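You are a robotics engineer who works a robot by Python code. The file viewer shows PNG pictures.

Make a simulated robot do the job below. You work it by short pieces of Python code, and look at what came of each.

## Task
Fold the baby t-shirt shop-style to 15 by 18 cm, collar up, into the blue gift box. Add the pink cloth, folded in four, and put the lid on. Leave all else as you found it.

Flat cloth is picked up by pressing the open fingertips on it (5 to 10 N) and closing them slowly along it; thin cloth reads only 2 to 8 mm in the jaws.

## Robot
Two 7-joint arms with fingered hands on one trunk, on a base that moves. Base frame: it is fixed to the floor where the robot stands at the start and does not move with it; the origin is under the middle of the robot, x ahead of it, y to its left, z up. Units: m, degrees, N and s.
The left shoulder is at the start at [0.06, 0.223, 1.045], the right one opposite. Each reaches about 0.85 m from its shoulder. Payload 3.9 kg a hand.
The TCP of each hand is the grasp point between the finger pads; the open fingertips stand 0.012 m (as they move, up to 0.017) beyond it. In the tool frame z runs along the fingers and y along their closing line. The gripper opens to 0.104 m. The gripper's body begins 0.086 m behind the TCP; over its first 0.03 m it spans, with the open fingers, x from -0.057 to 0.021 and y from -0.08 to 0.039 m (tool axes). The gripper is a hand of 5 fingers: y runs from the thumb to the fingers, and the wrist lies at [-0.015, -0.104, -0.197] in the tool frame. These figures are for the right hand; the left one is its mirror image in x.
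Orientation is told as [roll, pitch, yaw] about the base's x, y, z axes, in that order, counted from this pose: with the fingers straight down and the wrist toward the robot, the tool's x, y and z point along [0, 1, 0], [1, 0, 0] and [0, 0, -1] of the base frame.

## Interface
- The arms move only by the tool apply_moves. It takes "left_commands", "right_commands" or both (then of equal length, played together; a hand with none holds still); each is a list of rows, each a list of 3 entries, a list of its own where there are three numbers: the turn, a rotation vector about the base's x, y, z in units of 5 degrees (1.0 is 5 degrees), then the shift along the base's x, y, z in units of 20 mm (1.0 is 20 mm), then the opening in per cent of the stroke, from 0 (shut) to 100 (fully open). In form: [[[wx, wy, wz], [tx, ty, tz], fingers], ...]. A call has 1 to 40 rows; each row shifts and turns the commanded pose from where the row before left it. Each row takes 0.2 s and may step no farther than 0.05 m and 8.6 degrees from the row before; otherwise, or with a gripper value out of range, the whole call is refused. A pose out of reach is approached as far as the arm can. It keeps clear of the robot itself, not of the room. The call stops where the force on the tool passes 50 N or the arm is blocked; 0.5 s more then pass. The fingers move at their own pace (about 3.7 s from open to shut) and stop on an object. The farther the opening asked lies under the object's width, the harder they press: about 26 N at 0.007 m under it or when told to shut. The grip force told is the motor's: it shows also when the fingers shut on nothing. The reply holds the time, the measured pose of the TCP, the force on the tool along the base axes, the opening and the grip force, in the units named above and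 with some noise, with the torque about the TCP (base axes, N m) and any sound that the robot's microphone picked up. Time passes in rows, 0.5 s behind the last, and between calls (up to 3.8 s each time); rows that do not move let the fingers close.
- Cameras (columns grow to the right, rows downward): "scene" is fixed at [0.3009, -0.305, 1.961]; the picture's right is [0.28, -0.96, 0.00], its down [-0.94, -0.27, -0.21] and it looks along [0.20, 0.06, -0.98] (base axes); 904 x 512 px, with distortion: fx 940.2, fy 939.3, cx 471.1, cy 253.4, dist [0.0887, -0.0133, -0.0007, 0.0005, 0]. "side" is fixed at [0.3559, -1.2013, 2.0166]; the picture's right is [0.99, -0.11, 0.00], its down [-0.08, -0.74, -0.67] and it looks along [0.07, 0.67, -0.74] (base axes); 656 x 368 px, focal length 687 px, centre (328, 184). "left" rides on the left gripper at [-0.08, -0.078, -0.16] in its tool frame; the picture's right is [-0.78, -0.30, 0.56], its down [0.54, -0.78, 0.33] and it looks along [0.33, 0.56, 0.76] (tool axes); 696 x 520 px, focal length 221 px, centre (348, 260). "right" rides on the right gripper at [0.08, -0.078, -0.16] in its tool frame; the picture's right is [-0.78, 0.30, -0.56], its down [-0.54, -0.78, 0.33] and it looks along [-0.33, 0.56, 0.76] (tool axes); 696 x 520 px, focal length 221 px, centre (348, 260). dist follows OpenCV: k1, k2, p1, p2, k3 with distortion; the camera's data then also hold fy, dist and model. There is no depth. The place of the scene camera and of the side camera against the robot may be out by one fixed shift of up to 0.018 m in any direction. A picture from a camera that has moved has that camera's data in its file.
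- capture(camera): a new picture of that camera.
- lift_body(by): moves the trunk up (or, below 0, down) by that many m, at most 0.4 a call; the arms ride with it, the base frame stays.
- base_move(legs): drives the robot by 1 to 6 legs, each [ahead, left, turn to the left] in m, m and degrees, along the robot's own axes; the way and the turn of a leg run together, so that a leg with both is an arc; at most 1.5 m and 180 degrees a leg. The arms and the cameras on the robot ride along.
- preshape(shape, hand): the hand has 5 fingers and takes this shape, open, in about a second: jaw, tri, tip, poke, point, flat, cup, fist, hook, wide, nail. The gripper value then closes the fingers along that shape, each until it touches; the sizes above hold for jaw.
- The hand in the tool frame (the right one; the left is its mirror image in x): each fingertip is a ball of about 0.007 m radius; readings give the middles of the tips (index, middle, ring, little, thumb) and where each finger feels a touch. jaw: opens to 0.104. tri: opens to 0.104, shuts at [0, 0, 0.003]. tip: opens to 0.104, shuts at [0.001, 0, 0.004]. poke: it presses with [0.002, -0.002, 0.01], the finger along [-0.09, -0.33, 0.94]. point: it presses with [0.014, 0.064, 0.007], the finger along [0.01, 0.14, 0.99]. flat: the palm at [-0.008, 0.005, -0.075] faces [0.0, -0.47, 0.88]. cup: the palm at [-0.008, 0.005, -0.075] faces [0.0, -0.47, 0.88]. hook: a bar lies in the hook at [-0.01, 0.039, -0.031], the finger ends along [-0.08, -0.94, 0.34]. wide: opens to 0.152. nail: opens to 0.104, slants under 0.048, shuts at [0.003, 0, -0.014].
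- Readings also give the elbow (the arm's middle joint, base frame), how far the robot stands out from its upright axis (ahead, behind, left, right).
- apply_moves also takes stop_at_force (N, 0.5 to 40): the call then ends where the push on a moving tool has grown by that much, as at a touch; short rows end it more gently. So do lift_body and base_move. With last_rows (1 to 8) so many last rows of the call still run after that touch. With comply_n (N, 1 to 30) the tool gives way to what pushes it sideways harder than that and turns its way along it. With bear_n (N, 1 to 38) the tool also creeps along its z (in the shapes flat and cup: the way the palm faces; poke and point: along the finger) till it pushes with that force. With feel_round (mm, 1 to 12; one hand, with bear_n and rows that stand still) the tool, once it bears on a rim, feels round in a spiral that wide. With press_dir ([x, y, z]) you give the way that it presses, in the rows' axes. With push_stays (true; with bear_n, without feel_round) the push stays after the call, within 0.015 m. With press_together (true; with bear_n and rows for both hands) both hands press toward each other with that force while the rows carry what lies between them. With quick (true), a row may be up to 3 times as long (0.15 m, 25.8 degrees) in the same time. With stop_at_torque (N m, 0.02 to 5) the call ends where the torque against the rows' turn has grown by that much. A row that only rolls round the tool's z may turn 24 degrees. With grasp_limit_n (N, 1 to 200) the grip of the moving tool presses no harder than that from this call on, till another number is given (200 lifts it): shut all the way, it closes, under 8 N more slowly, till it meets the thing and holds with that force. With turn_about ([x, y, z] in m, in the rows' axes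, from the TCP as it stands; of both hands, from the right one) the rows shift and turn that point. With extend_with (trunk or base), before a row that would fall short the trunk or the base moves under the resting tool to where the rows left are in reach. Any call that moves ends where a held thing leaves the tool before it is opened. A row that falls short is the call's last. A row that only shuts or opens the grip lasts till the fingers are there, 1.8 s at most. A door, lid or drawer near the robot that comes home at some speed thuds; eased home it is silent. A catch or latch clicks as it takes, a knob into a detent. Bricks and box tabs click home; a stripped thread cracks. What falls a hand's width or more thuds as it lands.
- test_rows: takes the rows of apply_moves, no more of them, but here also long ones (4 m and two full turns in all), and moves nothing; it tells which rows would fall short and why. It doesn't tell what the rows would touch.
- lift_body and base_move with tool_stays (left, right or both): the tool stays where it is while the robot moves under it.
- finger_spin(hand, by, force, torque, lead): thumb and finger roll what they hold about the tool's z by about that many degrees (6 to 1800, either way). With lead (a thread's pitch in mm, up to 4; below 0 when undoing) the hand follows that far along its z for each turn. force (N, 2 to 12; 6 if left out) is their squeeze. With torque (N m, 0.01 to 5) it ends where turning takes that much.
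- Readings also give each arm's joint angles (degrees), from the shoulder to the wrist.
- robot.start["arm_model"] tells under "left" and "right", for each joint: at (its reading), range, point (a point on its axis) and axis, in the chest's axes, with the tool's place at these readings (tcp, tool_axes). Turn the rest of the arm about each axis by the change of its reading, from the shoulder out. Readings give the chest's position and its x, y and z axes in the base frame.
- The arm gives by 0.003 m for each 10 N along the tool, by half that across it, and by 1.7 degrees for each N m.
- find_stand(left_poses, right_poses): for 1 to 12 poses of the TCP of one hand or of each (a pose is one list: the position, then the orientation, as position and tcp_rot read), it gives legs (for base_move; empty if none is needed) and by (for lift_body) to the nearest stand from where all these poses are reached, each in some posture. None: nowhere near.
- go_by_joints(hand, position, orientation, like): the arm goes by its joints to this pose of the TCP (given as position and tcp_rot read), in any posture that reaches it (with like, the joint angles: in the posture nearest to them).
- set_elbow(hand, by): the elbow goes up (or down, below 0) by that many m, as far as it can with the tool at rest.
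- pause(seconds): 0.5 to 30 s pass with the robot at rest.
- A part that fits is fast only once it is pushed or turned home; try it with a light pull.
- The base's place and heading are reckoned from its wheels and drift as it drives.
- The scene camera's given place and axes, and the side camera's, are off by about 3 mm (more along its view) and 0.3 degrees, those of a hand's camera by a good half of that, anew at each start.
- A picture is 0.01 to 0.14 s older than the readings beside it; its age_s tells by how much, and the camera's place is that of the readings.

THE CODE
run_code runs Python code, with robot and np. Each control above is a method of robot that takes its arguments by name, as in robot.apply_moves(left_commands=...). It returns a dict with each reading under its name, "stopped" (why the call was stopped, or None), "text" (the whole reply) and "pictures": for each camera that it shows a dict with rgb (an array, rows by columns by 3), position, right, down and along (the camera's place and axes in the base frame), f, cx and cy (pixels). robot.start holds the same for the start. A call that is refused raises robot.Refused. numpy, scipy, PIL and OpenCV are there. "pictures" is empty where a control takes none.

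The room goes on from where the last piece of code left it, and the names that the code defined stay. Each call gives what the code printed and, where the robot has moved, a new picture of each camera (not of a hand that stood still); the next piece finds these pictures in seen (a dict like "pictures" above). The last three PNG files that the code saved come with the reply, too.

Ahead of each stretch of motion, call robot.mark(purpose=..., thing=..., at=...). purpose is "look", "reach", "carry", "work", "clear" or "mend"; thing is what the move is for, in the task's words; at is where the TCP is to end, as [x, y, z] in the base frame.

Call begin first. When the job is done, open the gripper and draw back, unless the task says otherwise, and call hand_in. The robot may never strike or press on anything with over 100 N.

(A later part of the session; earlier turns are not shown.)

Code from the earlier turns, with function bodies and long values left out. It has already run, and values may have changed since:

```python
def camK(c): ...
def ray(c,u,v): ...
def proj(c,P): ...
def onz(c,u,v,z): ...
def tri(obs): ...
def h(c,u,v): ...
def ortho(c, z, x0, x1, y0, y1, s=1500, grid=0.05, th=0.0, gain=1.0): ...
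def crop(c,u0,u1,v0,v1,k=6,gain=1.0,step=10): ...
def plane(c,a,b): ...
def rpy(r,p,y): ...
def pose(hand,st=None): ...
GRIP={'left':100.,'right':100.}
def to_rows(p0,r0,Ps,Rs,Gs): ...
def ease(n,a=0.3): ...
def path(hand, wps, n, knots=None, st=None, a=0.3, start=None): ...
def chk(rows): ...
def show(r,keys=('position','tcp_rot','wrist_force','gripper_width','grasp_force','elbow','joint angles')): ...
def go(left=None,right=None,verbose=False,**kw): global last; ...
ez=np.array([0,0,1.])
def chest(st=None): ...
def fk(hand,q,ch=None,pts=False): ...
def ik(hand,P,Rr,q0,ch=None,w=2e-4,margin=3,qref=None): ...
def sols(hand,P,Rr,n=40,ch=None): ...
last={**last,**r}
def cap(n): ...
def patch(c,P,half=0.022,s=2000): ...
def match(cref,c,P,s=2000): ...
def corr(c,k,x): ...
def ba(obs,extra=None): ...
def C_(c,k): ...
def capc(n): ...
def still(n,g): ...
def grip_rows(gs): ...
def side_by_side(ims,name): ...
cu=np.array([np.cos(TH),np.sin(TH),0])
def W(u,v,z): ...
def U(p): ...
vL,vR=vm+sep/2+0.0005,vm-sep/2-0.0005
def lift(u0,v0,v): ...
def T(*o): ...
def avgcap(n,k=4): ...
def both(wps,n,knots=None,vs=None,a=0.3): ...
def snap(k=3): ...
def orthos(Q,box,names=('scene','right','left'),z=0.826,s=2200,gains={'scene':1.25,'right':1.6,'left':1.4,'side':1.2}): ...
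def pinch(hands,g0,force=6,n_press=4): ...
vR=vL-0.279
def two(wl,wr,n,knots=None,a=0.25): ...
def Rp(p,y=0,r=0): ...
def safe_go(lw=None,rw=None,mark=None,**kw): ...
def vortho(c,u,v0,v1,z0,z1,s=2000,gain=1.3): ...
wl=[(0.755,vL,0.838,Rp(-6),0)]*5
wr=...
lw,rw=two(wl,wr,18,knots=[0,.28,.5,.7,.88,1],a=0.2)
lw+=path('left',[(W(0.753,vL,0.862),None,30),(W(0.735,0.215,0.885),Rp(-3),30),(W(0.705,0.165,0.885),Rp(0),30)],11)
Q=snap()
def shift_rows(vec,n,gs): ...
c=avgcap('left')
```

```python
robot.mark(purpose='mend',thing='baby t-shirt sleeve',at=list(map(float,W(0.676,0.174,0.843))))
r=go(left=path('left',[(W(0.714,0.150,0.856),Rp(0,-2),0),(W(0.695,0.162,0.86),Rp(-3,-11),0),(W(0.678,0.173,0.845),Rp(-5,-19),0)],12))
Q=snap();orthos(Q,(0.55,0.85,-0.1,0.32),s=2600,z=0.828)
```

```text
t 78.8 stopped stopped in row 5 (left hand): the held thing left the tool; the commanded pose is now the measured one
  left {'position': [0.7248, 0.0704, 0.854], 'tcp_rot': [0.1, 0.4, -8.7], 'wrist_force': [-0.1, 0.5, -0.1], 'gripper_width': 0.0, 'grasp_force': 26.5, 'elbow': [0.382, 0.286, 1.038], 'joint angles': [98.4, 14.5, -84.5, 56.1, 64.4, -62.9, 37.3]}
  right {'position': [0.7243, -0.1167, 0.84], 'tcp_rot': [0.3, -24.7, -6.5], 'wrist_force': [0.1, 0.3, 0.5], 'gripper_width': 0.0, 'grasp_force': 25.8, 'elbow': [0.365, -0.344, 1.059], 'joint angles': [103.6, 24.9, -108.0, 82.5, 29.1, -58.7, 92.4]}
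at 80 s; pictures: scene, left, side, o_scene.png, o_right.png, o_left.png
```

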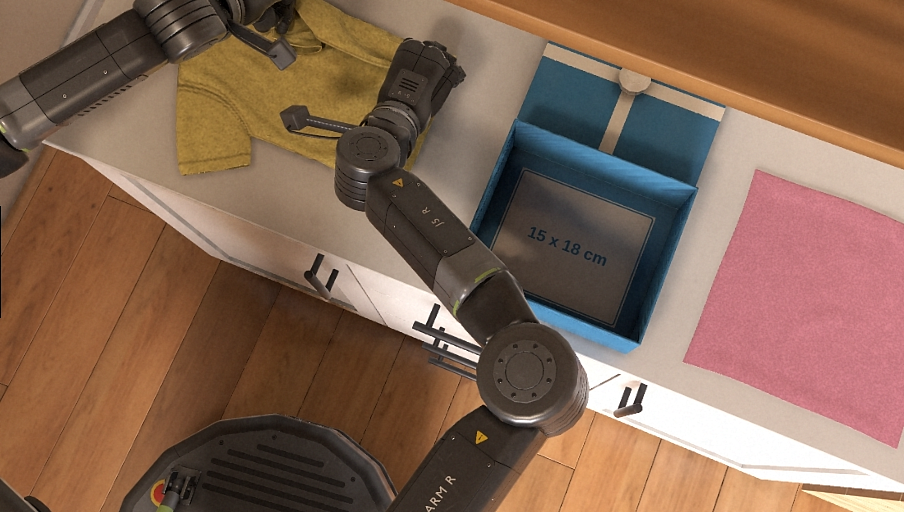

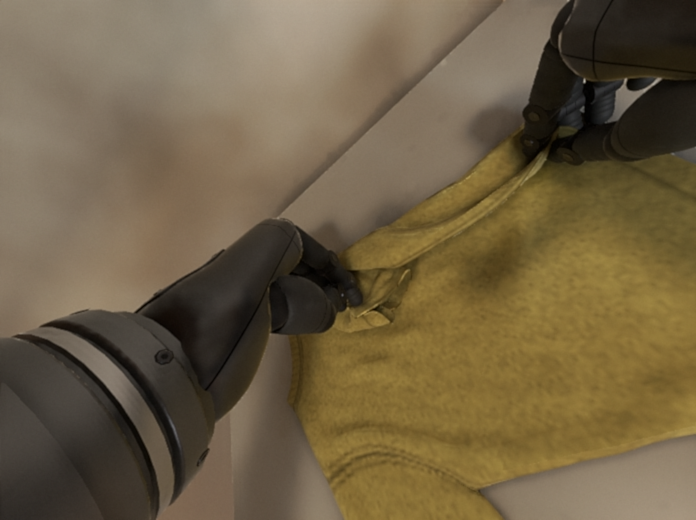

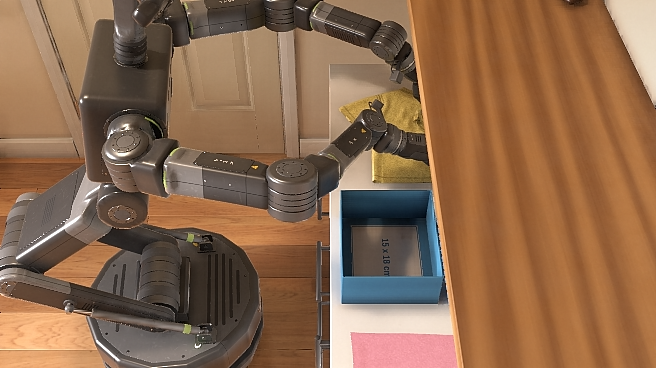

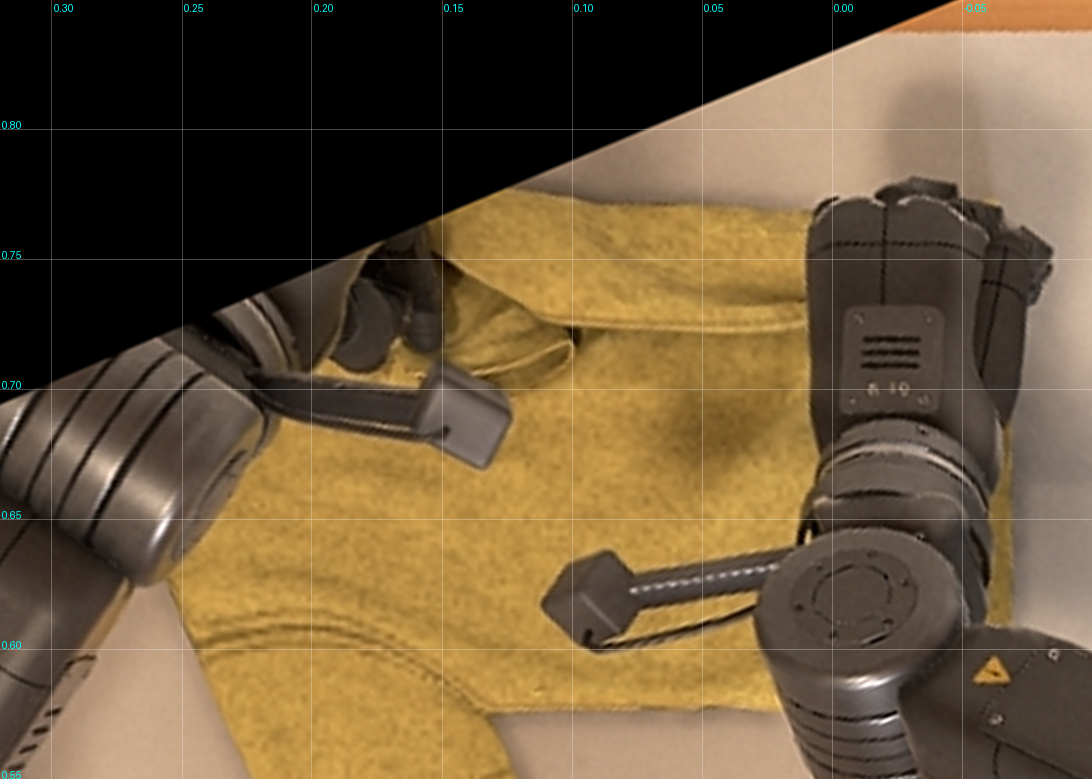

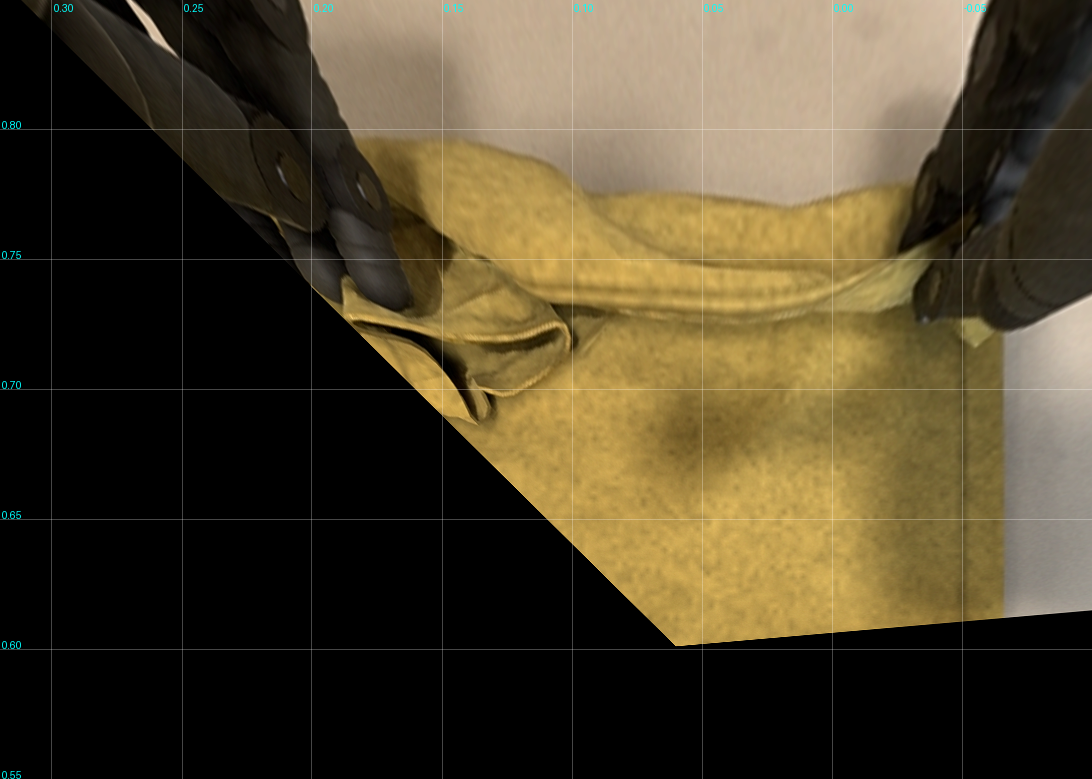

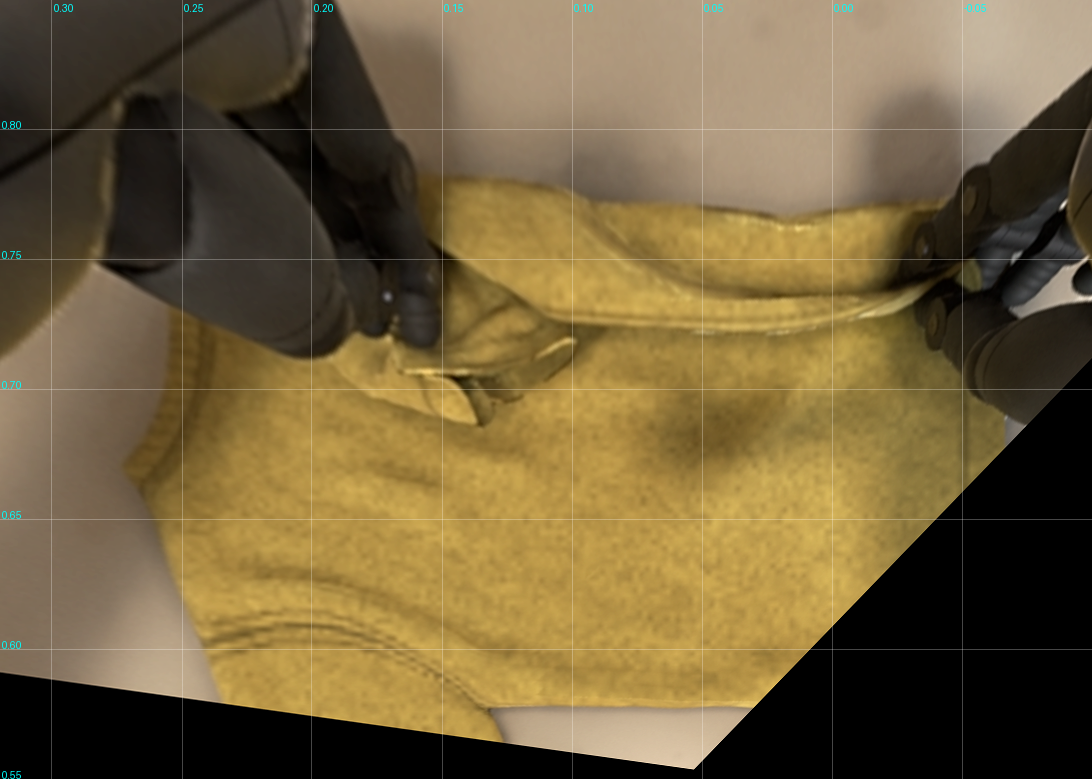

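```python
print(last['left_fingertips'],last['right_fingertips'])
crop(Q['left'],280,450,220,360,k=8,step=20,gain=2.0).save('a.png')
crop(Q['right'],0,200,40,260,k=5,step=20,gain=2.0).save('b.png')
```

```text
[[-0.0044, -0.0004, 0.0007], [0.012, 0.0033, 0.0018], [0.0282, 0.0021, 0.0007], [0.0424, 0.0034, -0.0111], [0.0016, 0.0151, -0.0065]] [[0.0085, 0.0055, 0.0055], [-0.0125, 0.0037, 0.003], [-0.0267, 0.0001, 0.0006], [-0.0428, 0.0025, -0.0132], [-0.0003, -0.0051, 0.0034]]
at 80 s; pictures: a.png, b.png
```

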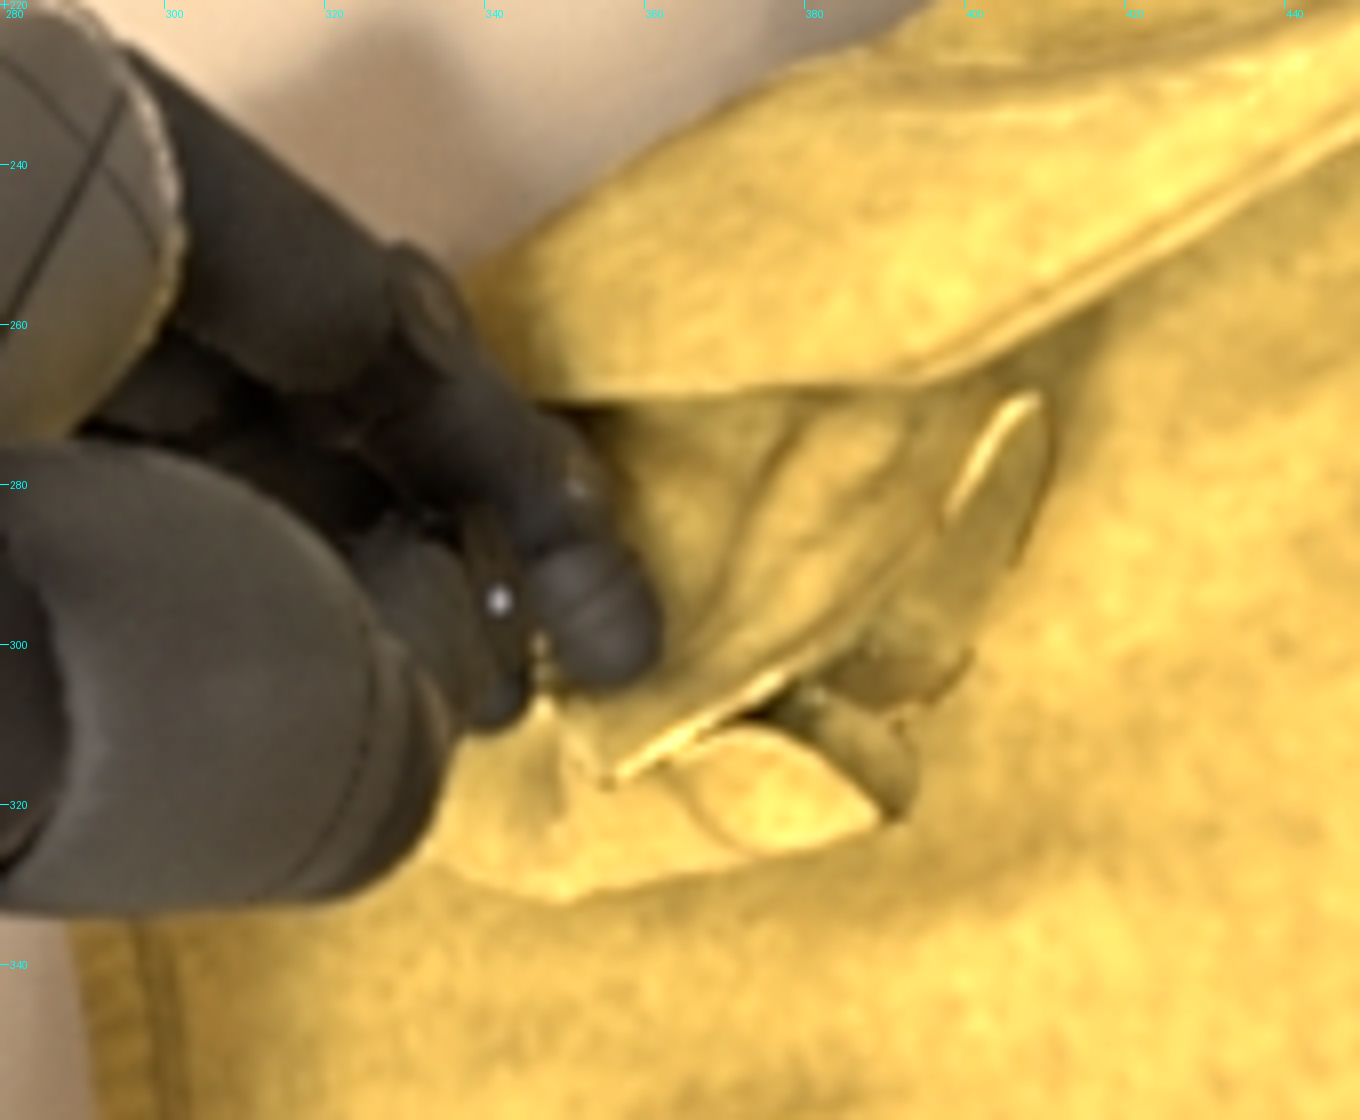

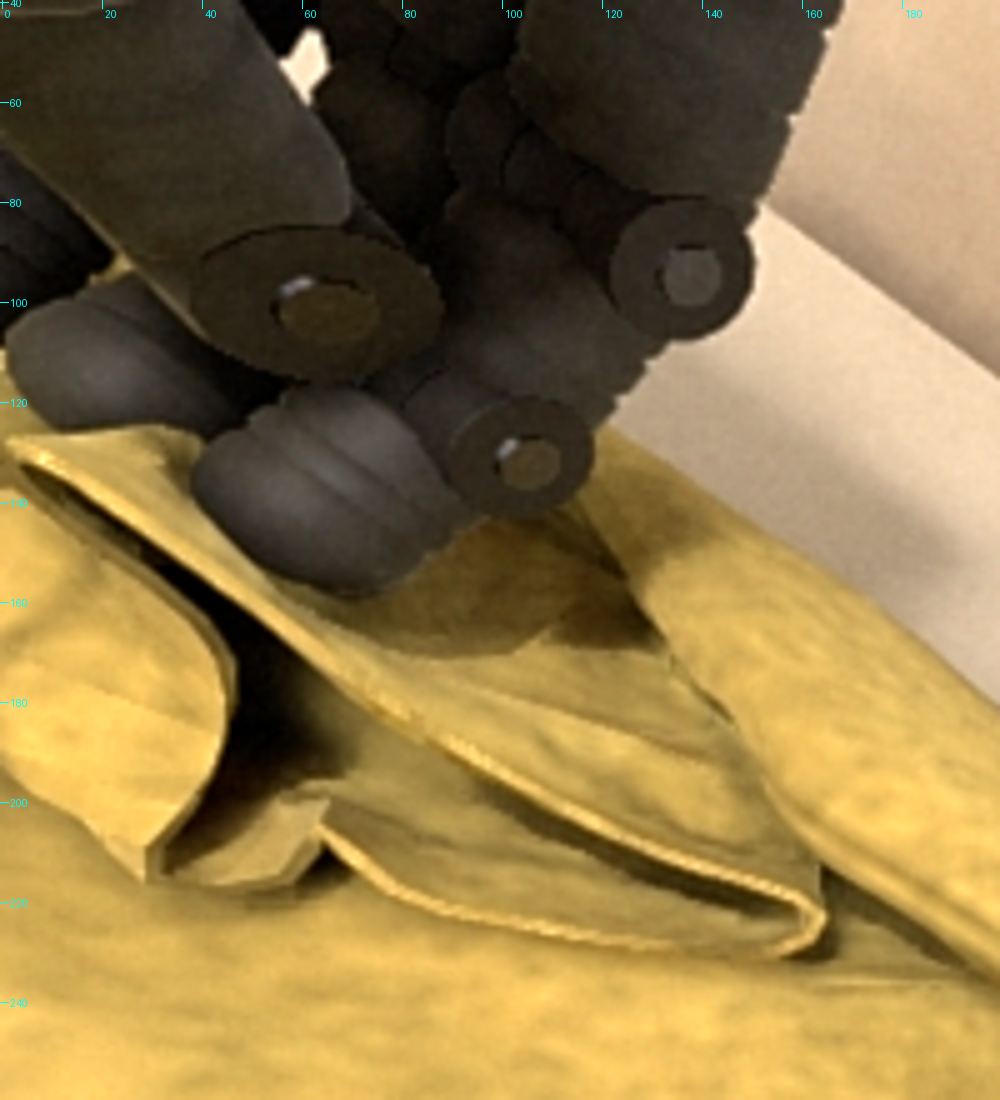

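```python
r=go(left=path('left',[(W(0.695,0.162,0.859),Rp(-3,-11),0),(W(0.676,0.174,0.848),Rp(-5,-19),0)],9))
Q=snap();orthos(Q,(0.55,0.85,-0.1,0.32),s=2600,z=0.828)
```

```text
t 85.9 stopped None
  left {'position': [0.6912, 0.0983, 0.8479], 'tcp_rot': [-0.1, -5.1, -25.2], 'wrist_force': [-0.1, 0.1, 0.4], 'gripper_width': 0.0, 'grasp_force': 26.6, 'elbow': [0.356, 0.362, 1.019], 'joint angles': [94.2, 28.5, -81.5, 73.8, 67.4, -54.5, 24.2]}
  right {'position': [0.7242, -0.1163, 0.8399], 'tcp_rot': [0.3, -24.7, -6.5], 'wrist_force': [0.2, 0.2, 0.2], 'gripper_width': 0.0, 'grasp_force': 25.2, 'elbow': [0.365, -0.344, 1.058], 'joint angles': [103.6, 24.9, -108.0, 82.5, 29.1, -58.6, 92.4]}
at 87 s; pictures: scene, left, side, o_scene.png, o_right.png, o_left.png
```

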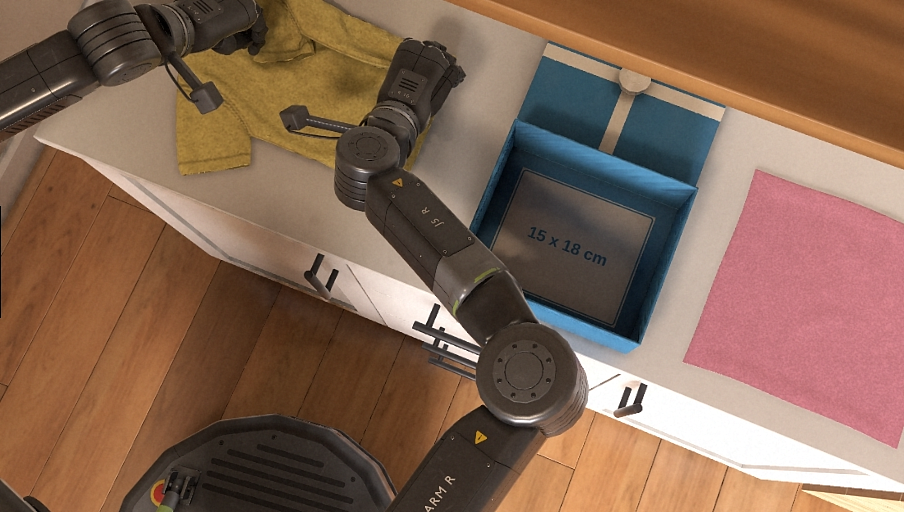

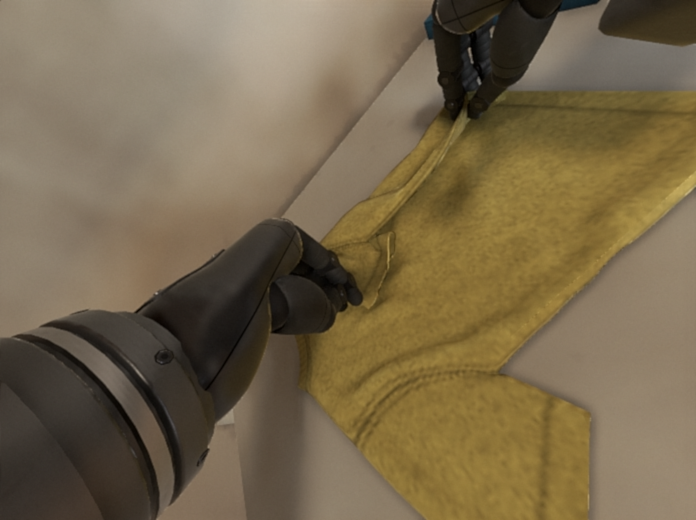

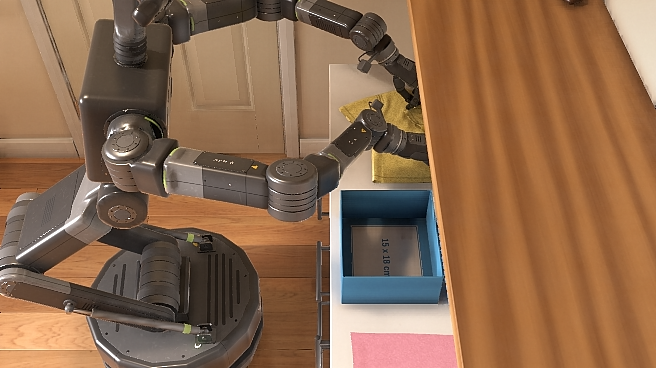

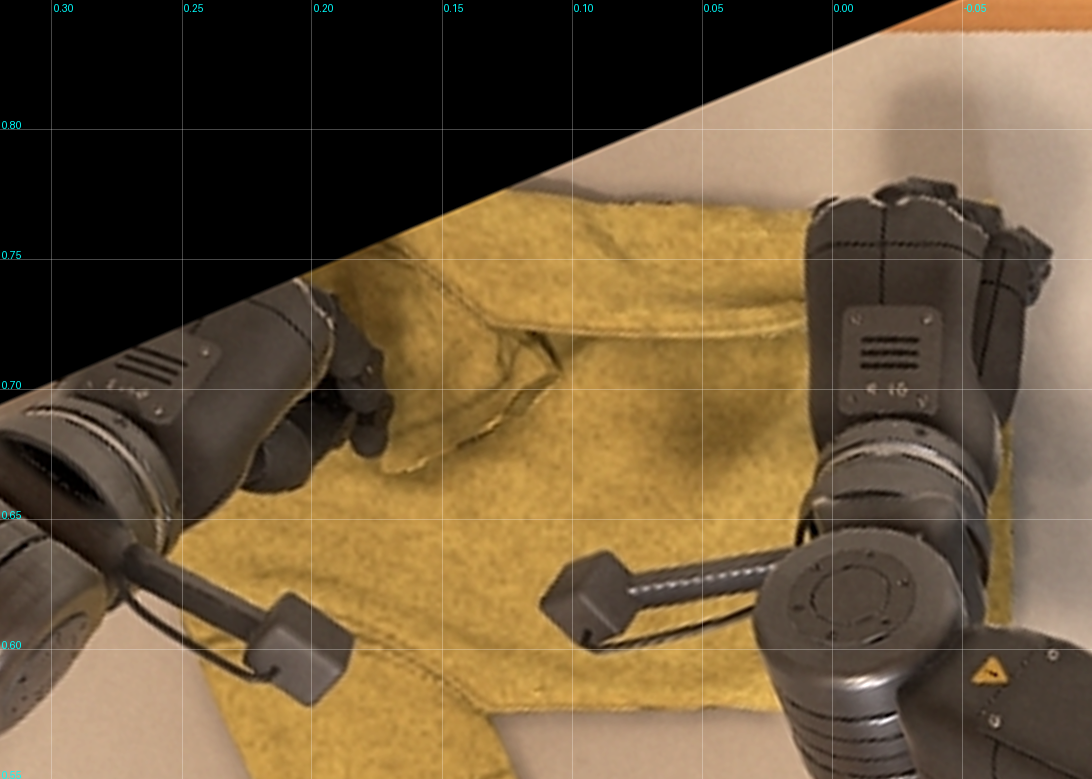

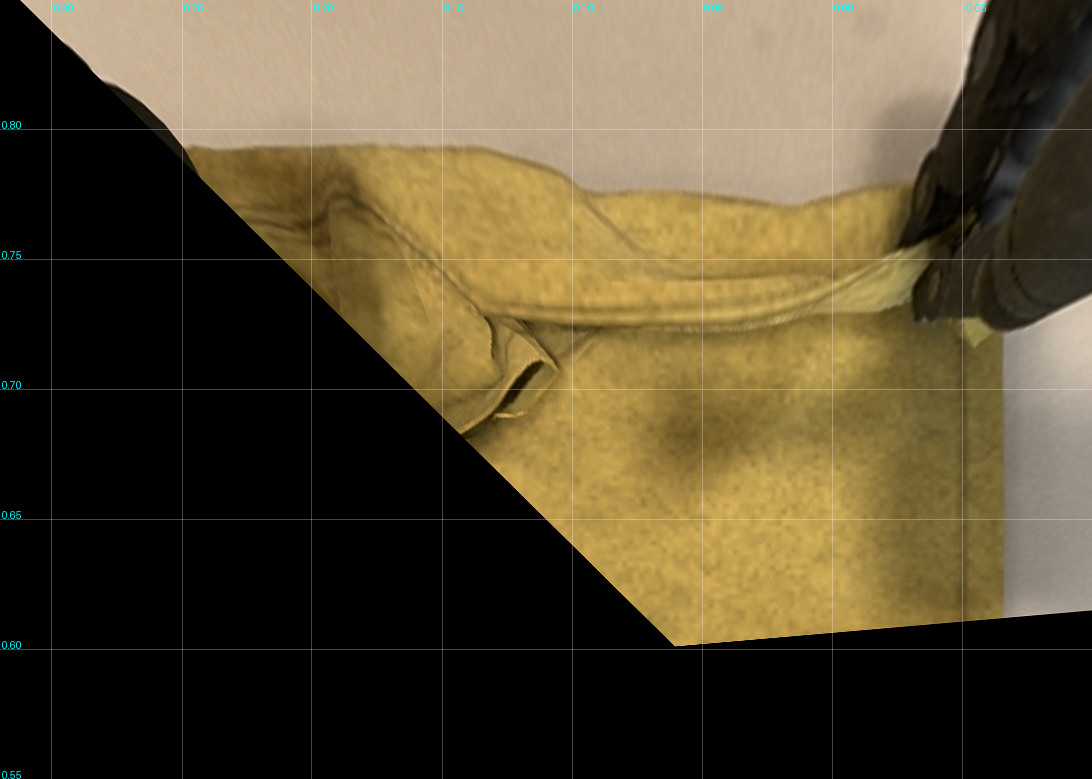

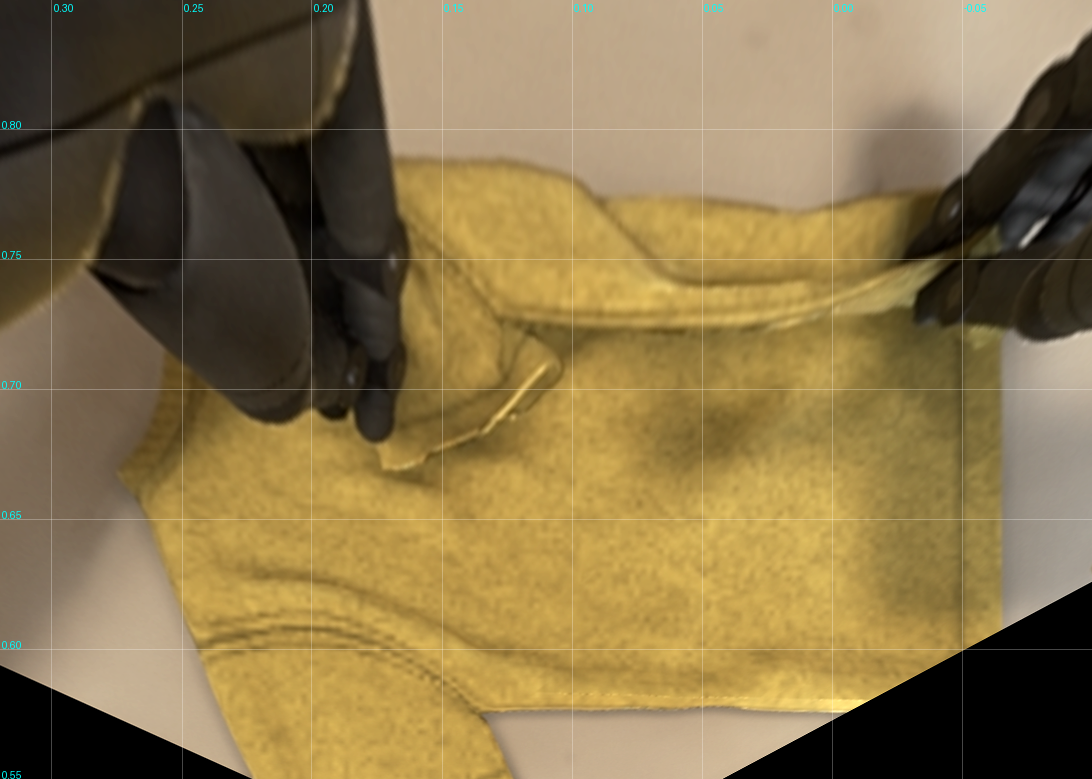

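```python
crop(Q['left'],280,450,190,360,k=7,step=20,gain=2.0).save('a.png')
crop(Q['right'],0,240,40,280,k=5,step=20,gain=2.0).save('b.png')
crop(Q['side'],370,430,75,150,k=14,step=10,gain=1.3).save('c.png')
```

```text
at 87 s; pictures: a.png, b.png, c.png
```

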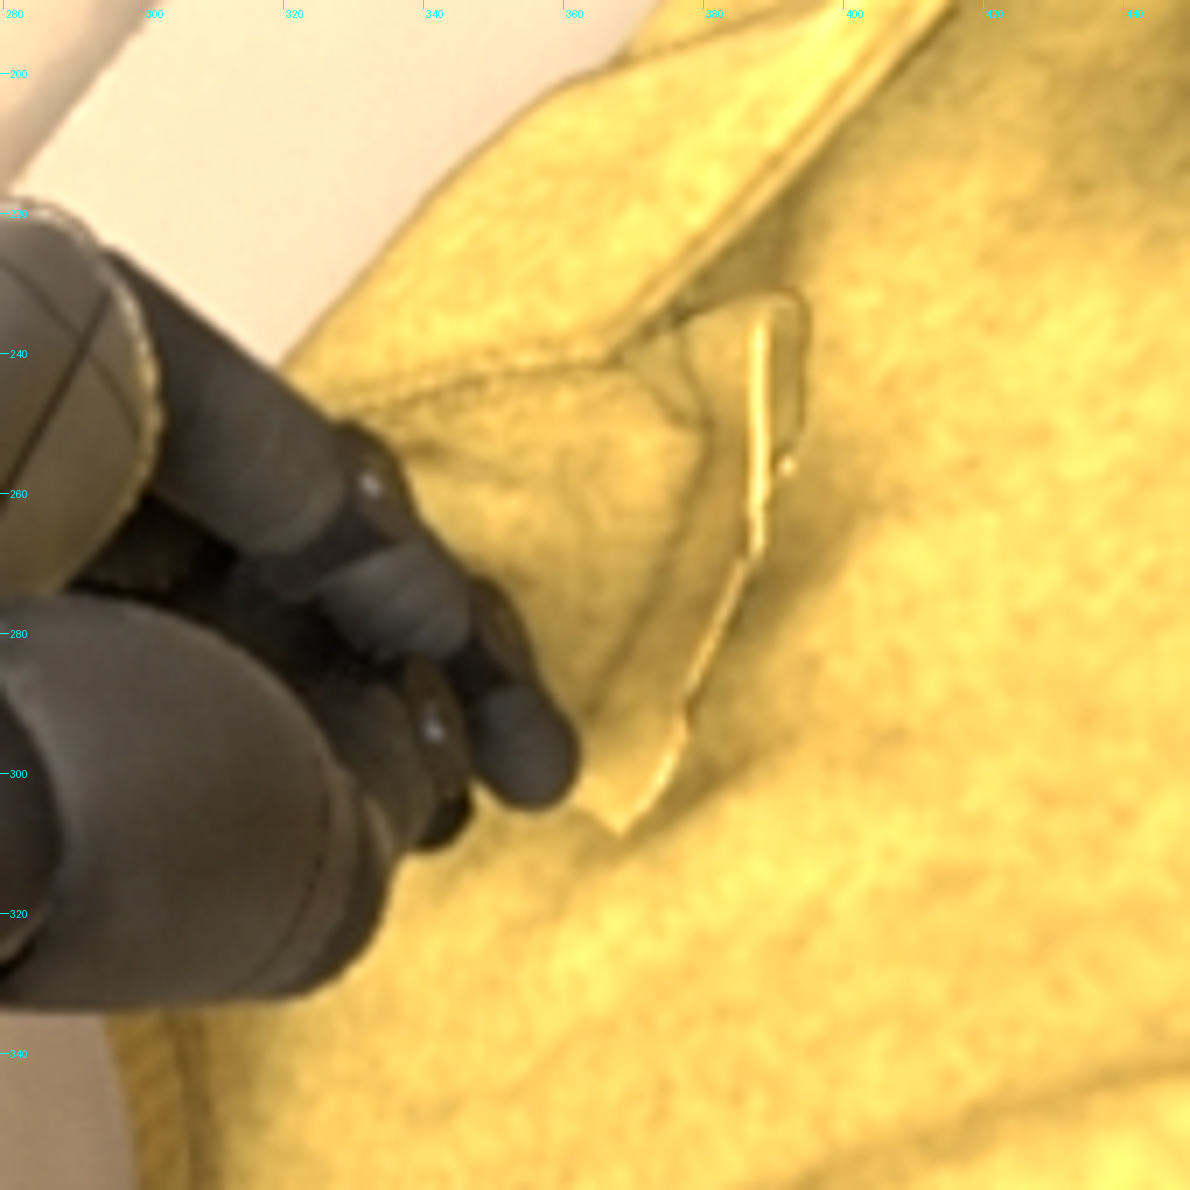

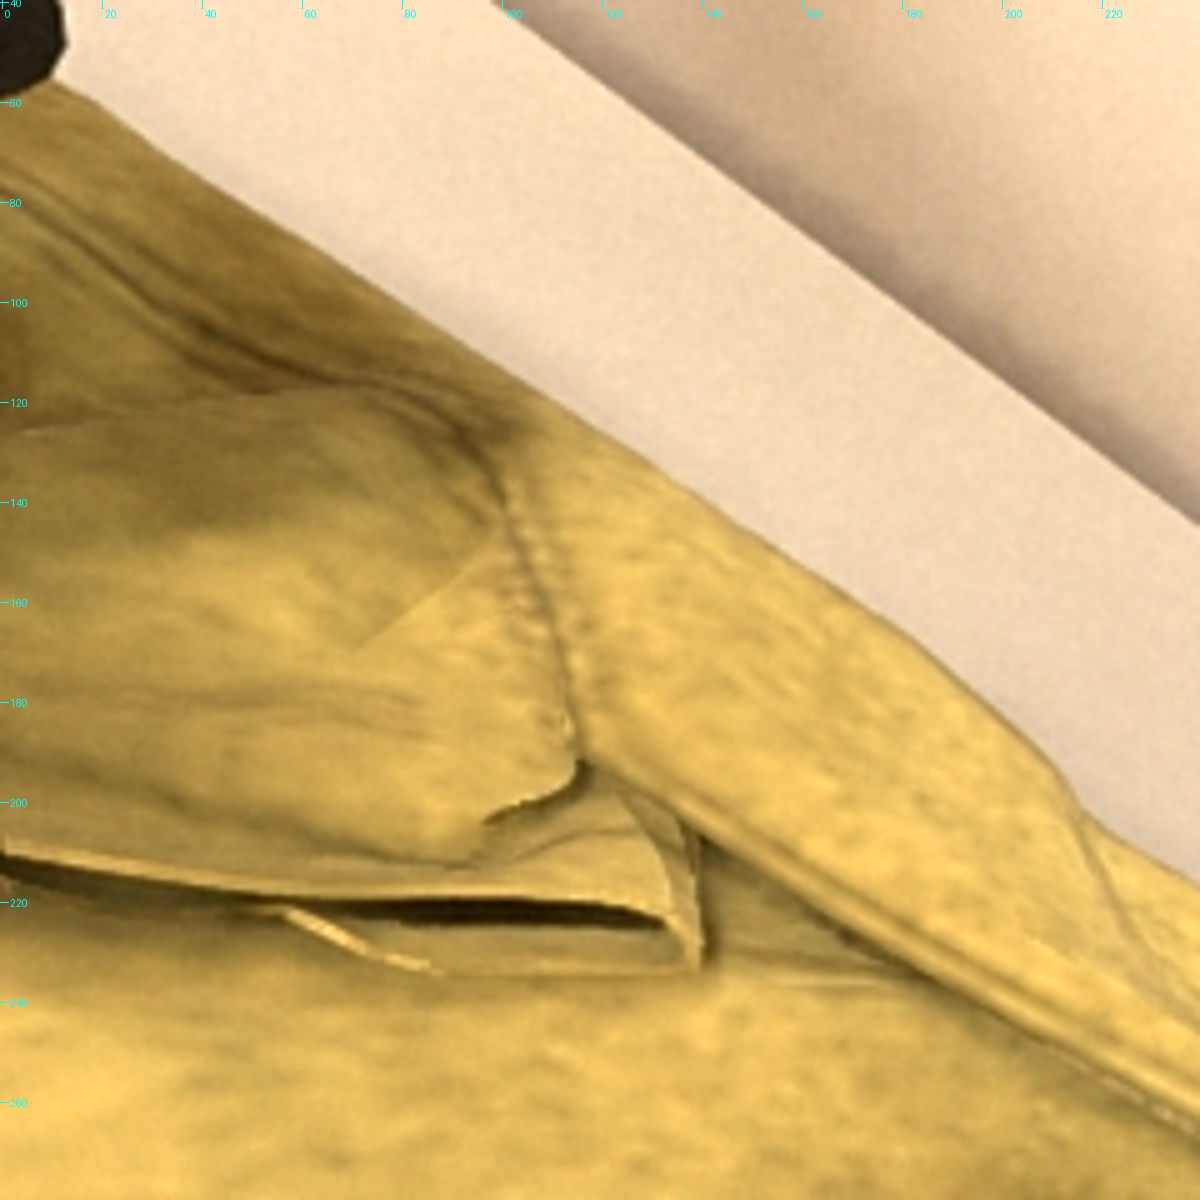

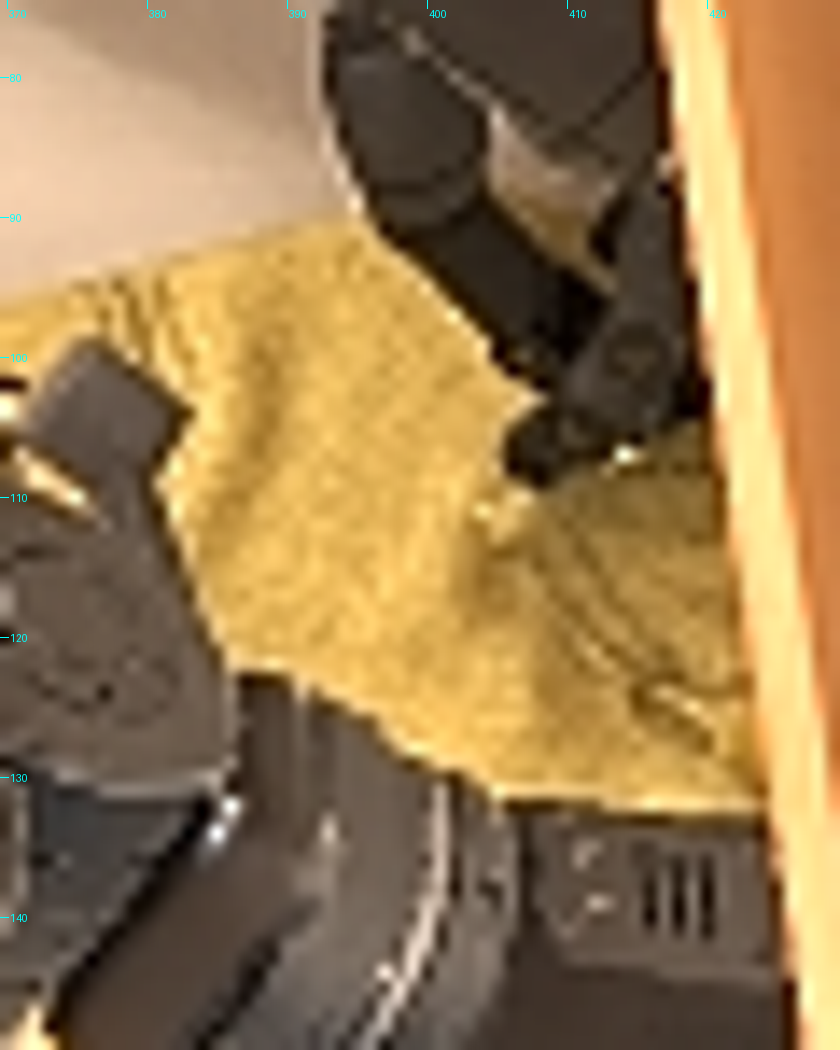

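```python
robot.mark(purpose='mend',thing='baby t-shirt sleeve',at=list(map(float,W(0.661,0.182,0.843))))
r=go(left=path('left',[(W(0.684,0.173,0.878),Rp(-8,-19),0),(W(0.671,0.178,0.872),Rp(-12,-20),0),(W(0.661,0.182,0.843),Rp(-15,-20),0)],13))
Q=snap();orthos(Q,(0.55,0.85,-0.1,0.32),s=2600,z=0.828)
```

```text
t 90.2 stopped None
  left {'position': [0.6767, 0.1066, 0.8428], 'tcp_rot': [-0.1, -14.9, -26.5], 'wrist_force': [-0.4, 0.2, 0.3], 'gripper_width': 0.0011, 'grasp_force': 0.1, 'elbow': [0.331, 0.402, 0.999], 'joint angles': [89.8, 36.6, -81.0, 86.2, 56.8, -45.2, 32.2]}
  right {'position': [0.7242, -0.1162, 0.84], 'tcp_rot': [0.2, -24.7, -6.5], 'wrist_force': [0.1, -0.1, 0.5], 'gripper_width': 0.0, 'grasp_force': 26.1, 'elbow': [0.365, -0.344, 1.058], 'joint angles': [103.6, 24.9, -107.9, 82.5, 29.2, -58.7, 92.4]}
at 90 s; pictures: scene, left, side, o_scene.png, o_right.png, o_left.png
```

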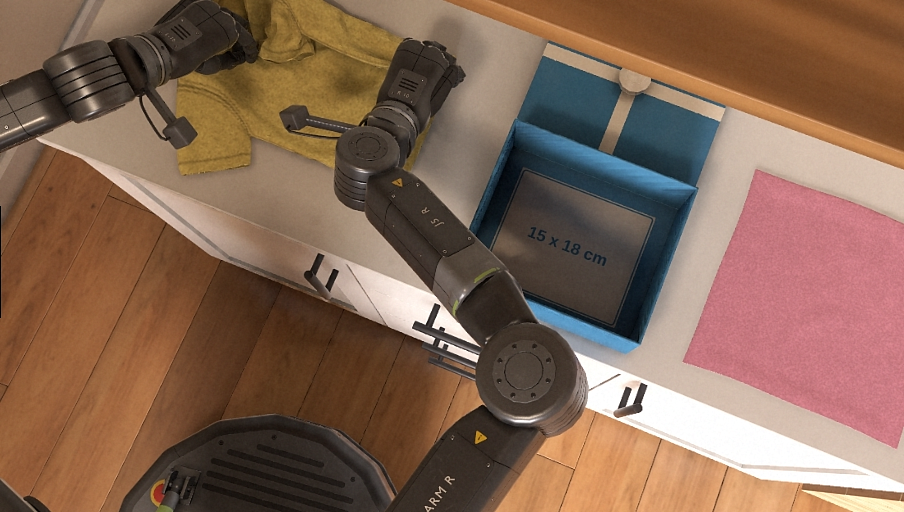

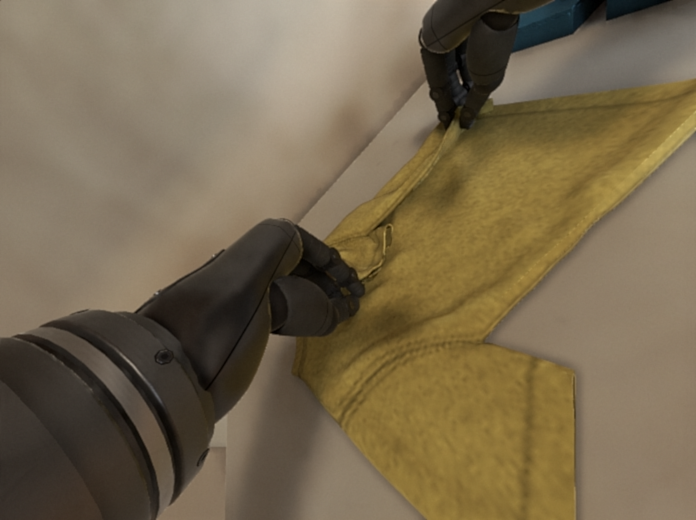

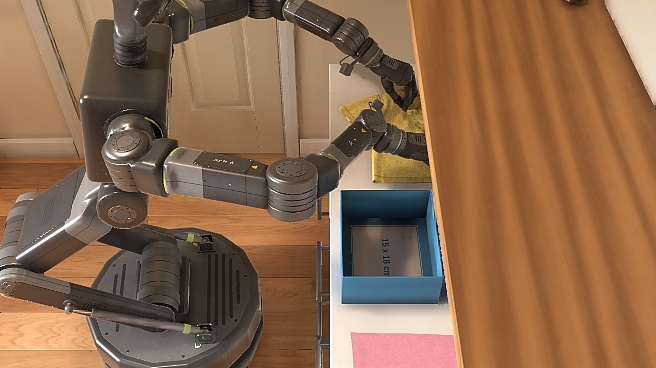

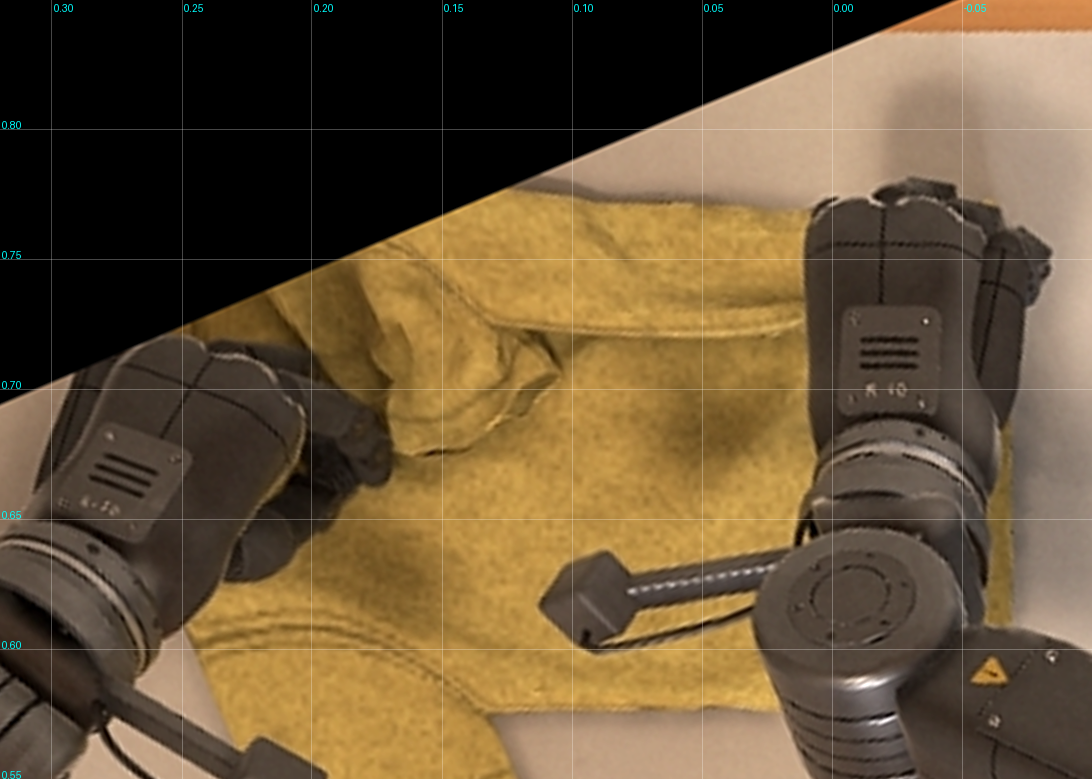

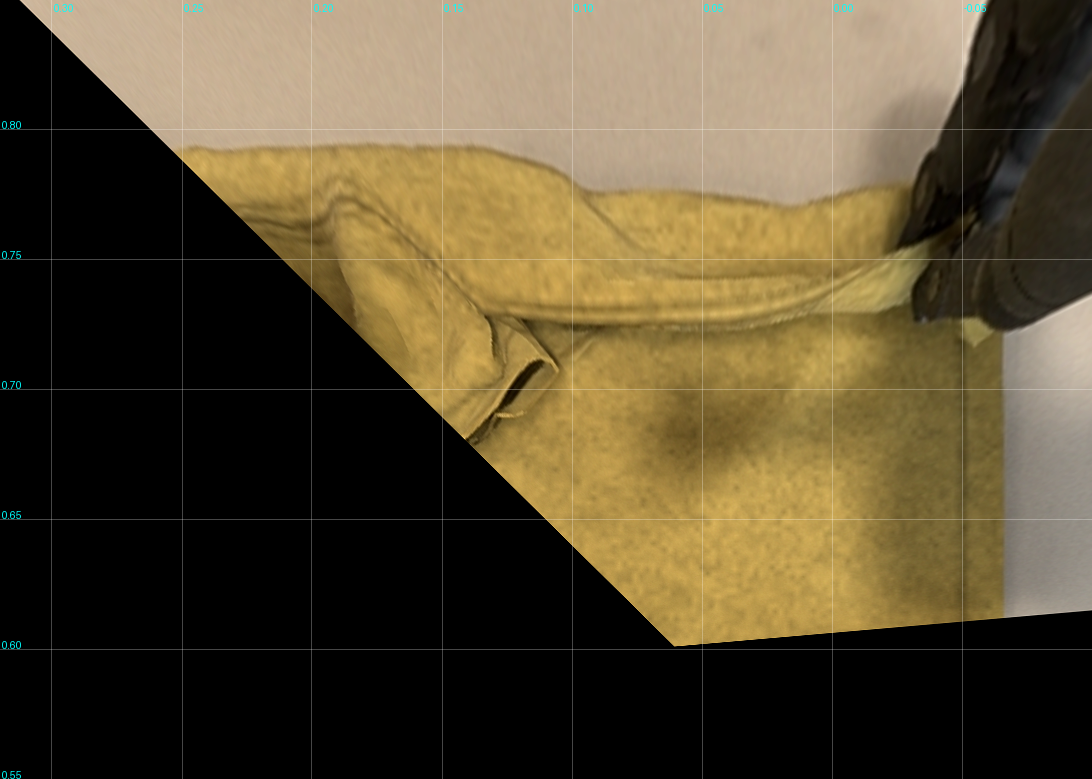

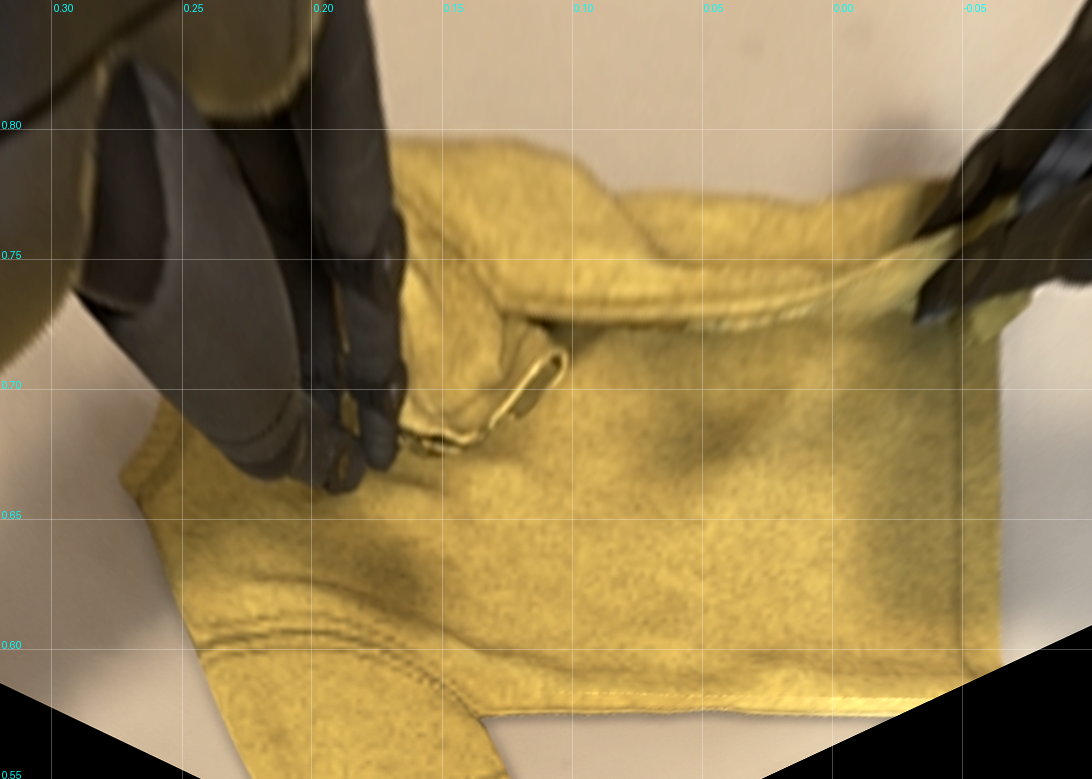

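```python
robot.mark(purpose='reach',thing='baby t-shirt',at=list(map(float,W(0.585,-0.04,0.88))))
rw0=grip_rows([12,24]);lw0=shift_rows(0.012*ez,2,[0,12])
st={'left_position':list(np.array(last['left_position'])+0.012*ez),'left_tcp_rot':last['left_tcp_rot']}
GRIP['right']=24;GRIP['left']=12
lw=lw0+path('left',[(W(0.65,0.185,0.875),Rp(-12,-16),24),(W(0.58,0.19,0.89),Rp(-5,-8),34),(W(0.52,0.19,0.88),Rp(0,-5),36)],15,st=st,knots=[0,.2,.62,1])
rw=rw0+path('right',[(W(0.722,vR-0.002,0.862),Rp(-23),30),(W(0.655,vR-0.005,0.888),Rp(-10),34),(W(0.587,-0.04,0.88),Rp(0),36)],15,knots=[0,.2,.62,1])
r=safe_go(lw,rw)
Q=snap();orthos(Q,(0.45,0.85,-0.12,0.32),s=2400,z=0.825)
```

```text
t 94.1 stopped None
  left {'position': [0.5379, 0.1314, 0.8805], 'tcp_rot': [0.3, -0.1, -11.5], 'wrist_force': [0.0, 0.0, 0.5], 'gripper_width': 0.0351, 'grasp_force': 0.1, 'elbow': [0.308, 0.438, 1.039], 'joint angles': [97.9, 44.3, -81.0, 113.1, 60.0, -77.4, 58.5]}
  right {'position': [0.5792, -0.1048, 0.8804], 'tcp_rot': [0.0, -0.4, -6.4], 'wrist_force': [0.0, -0.3, -0.3], 'gripper_width': 0.0359, 'grasp_force': 0.1, 'elbow': [0.34, -0.38, 1.113], 'joint angles': [114.5, 32.0, -102.8, 102.3, 63.5, -74.8, 82.3]}
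at 94 s; pictures: scene, right, left, side, o_scene.png, o_right.png, o_left.png
```

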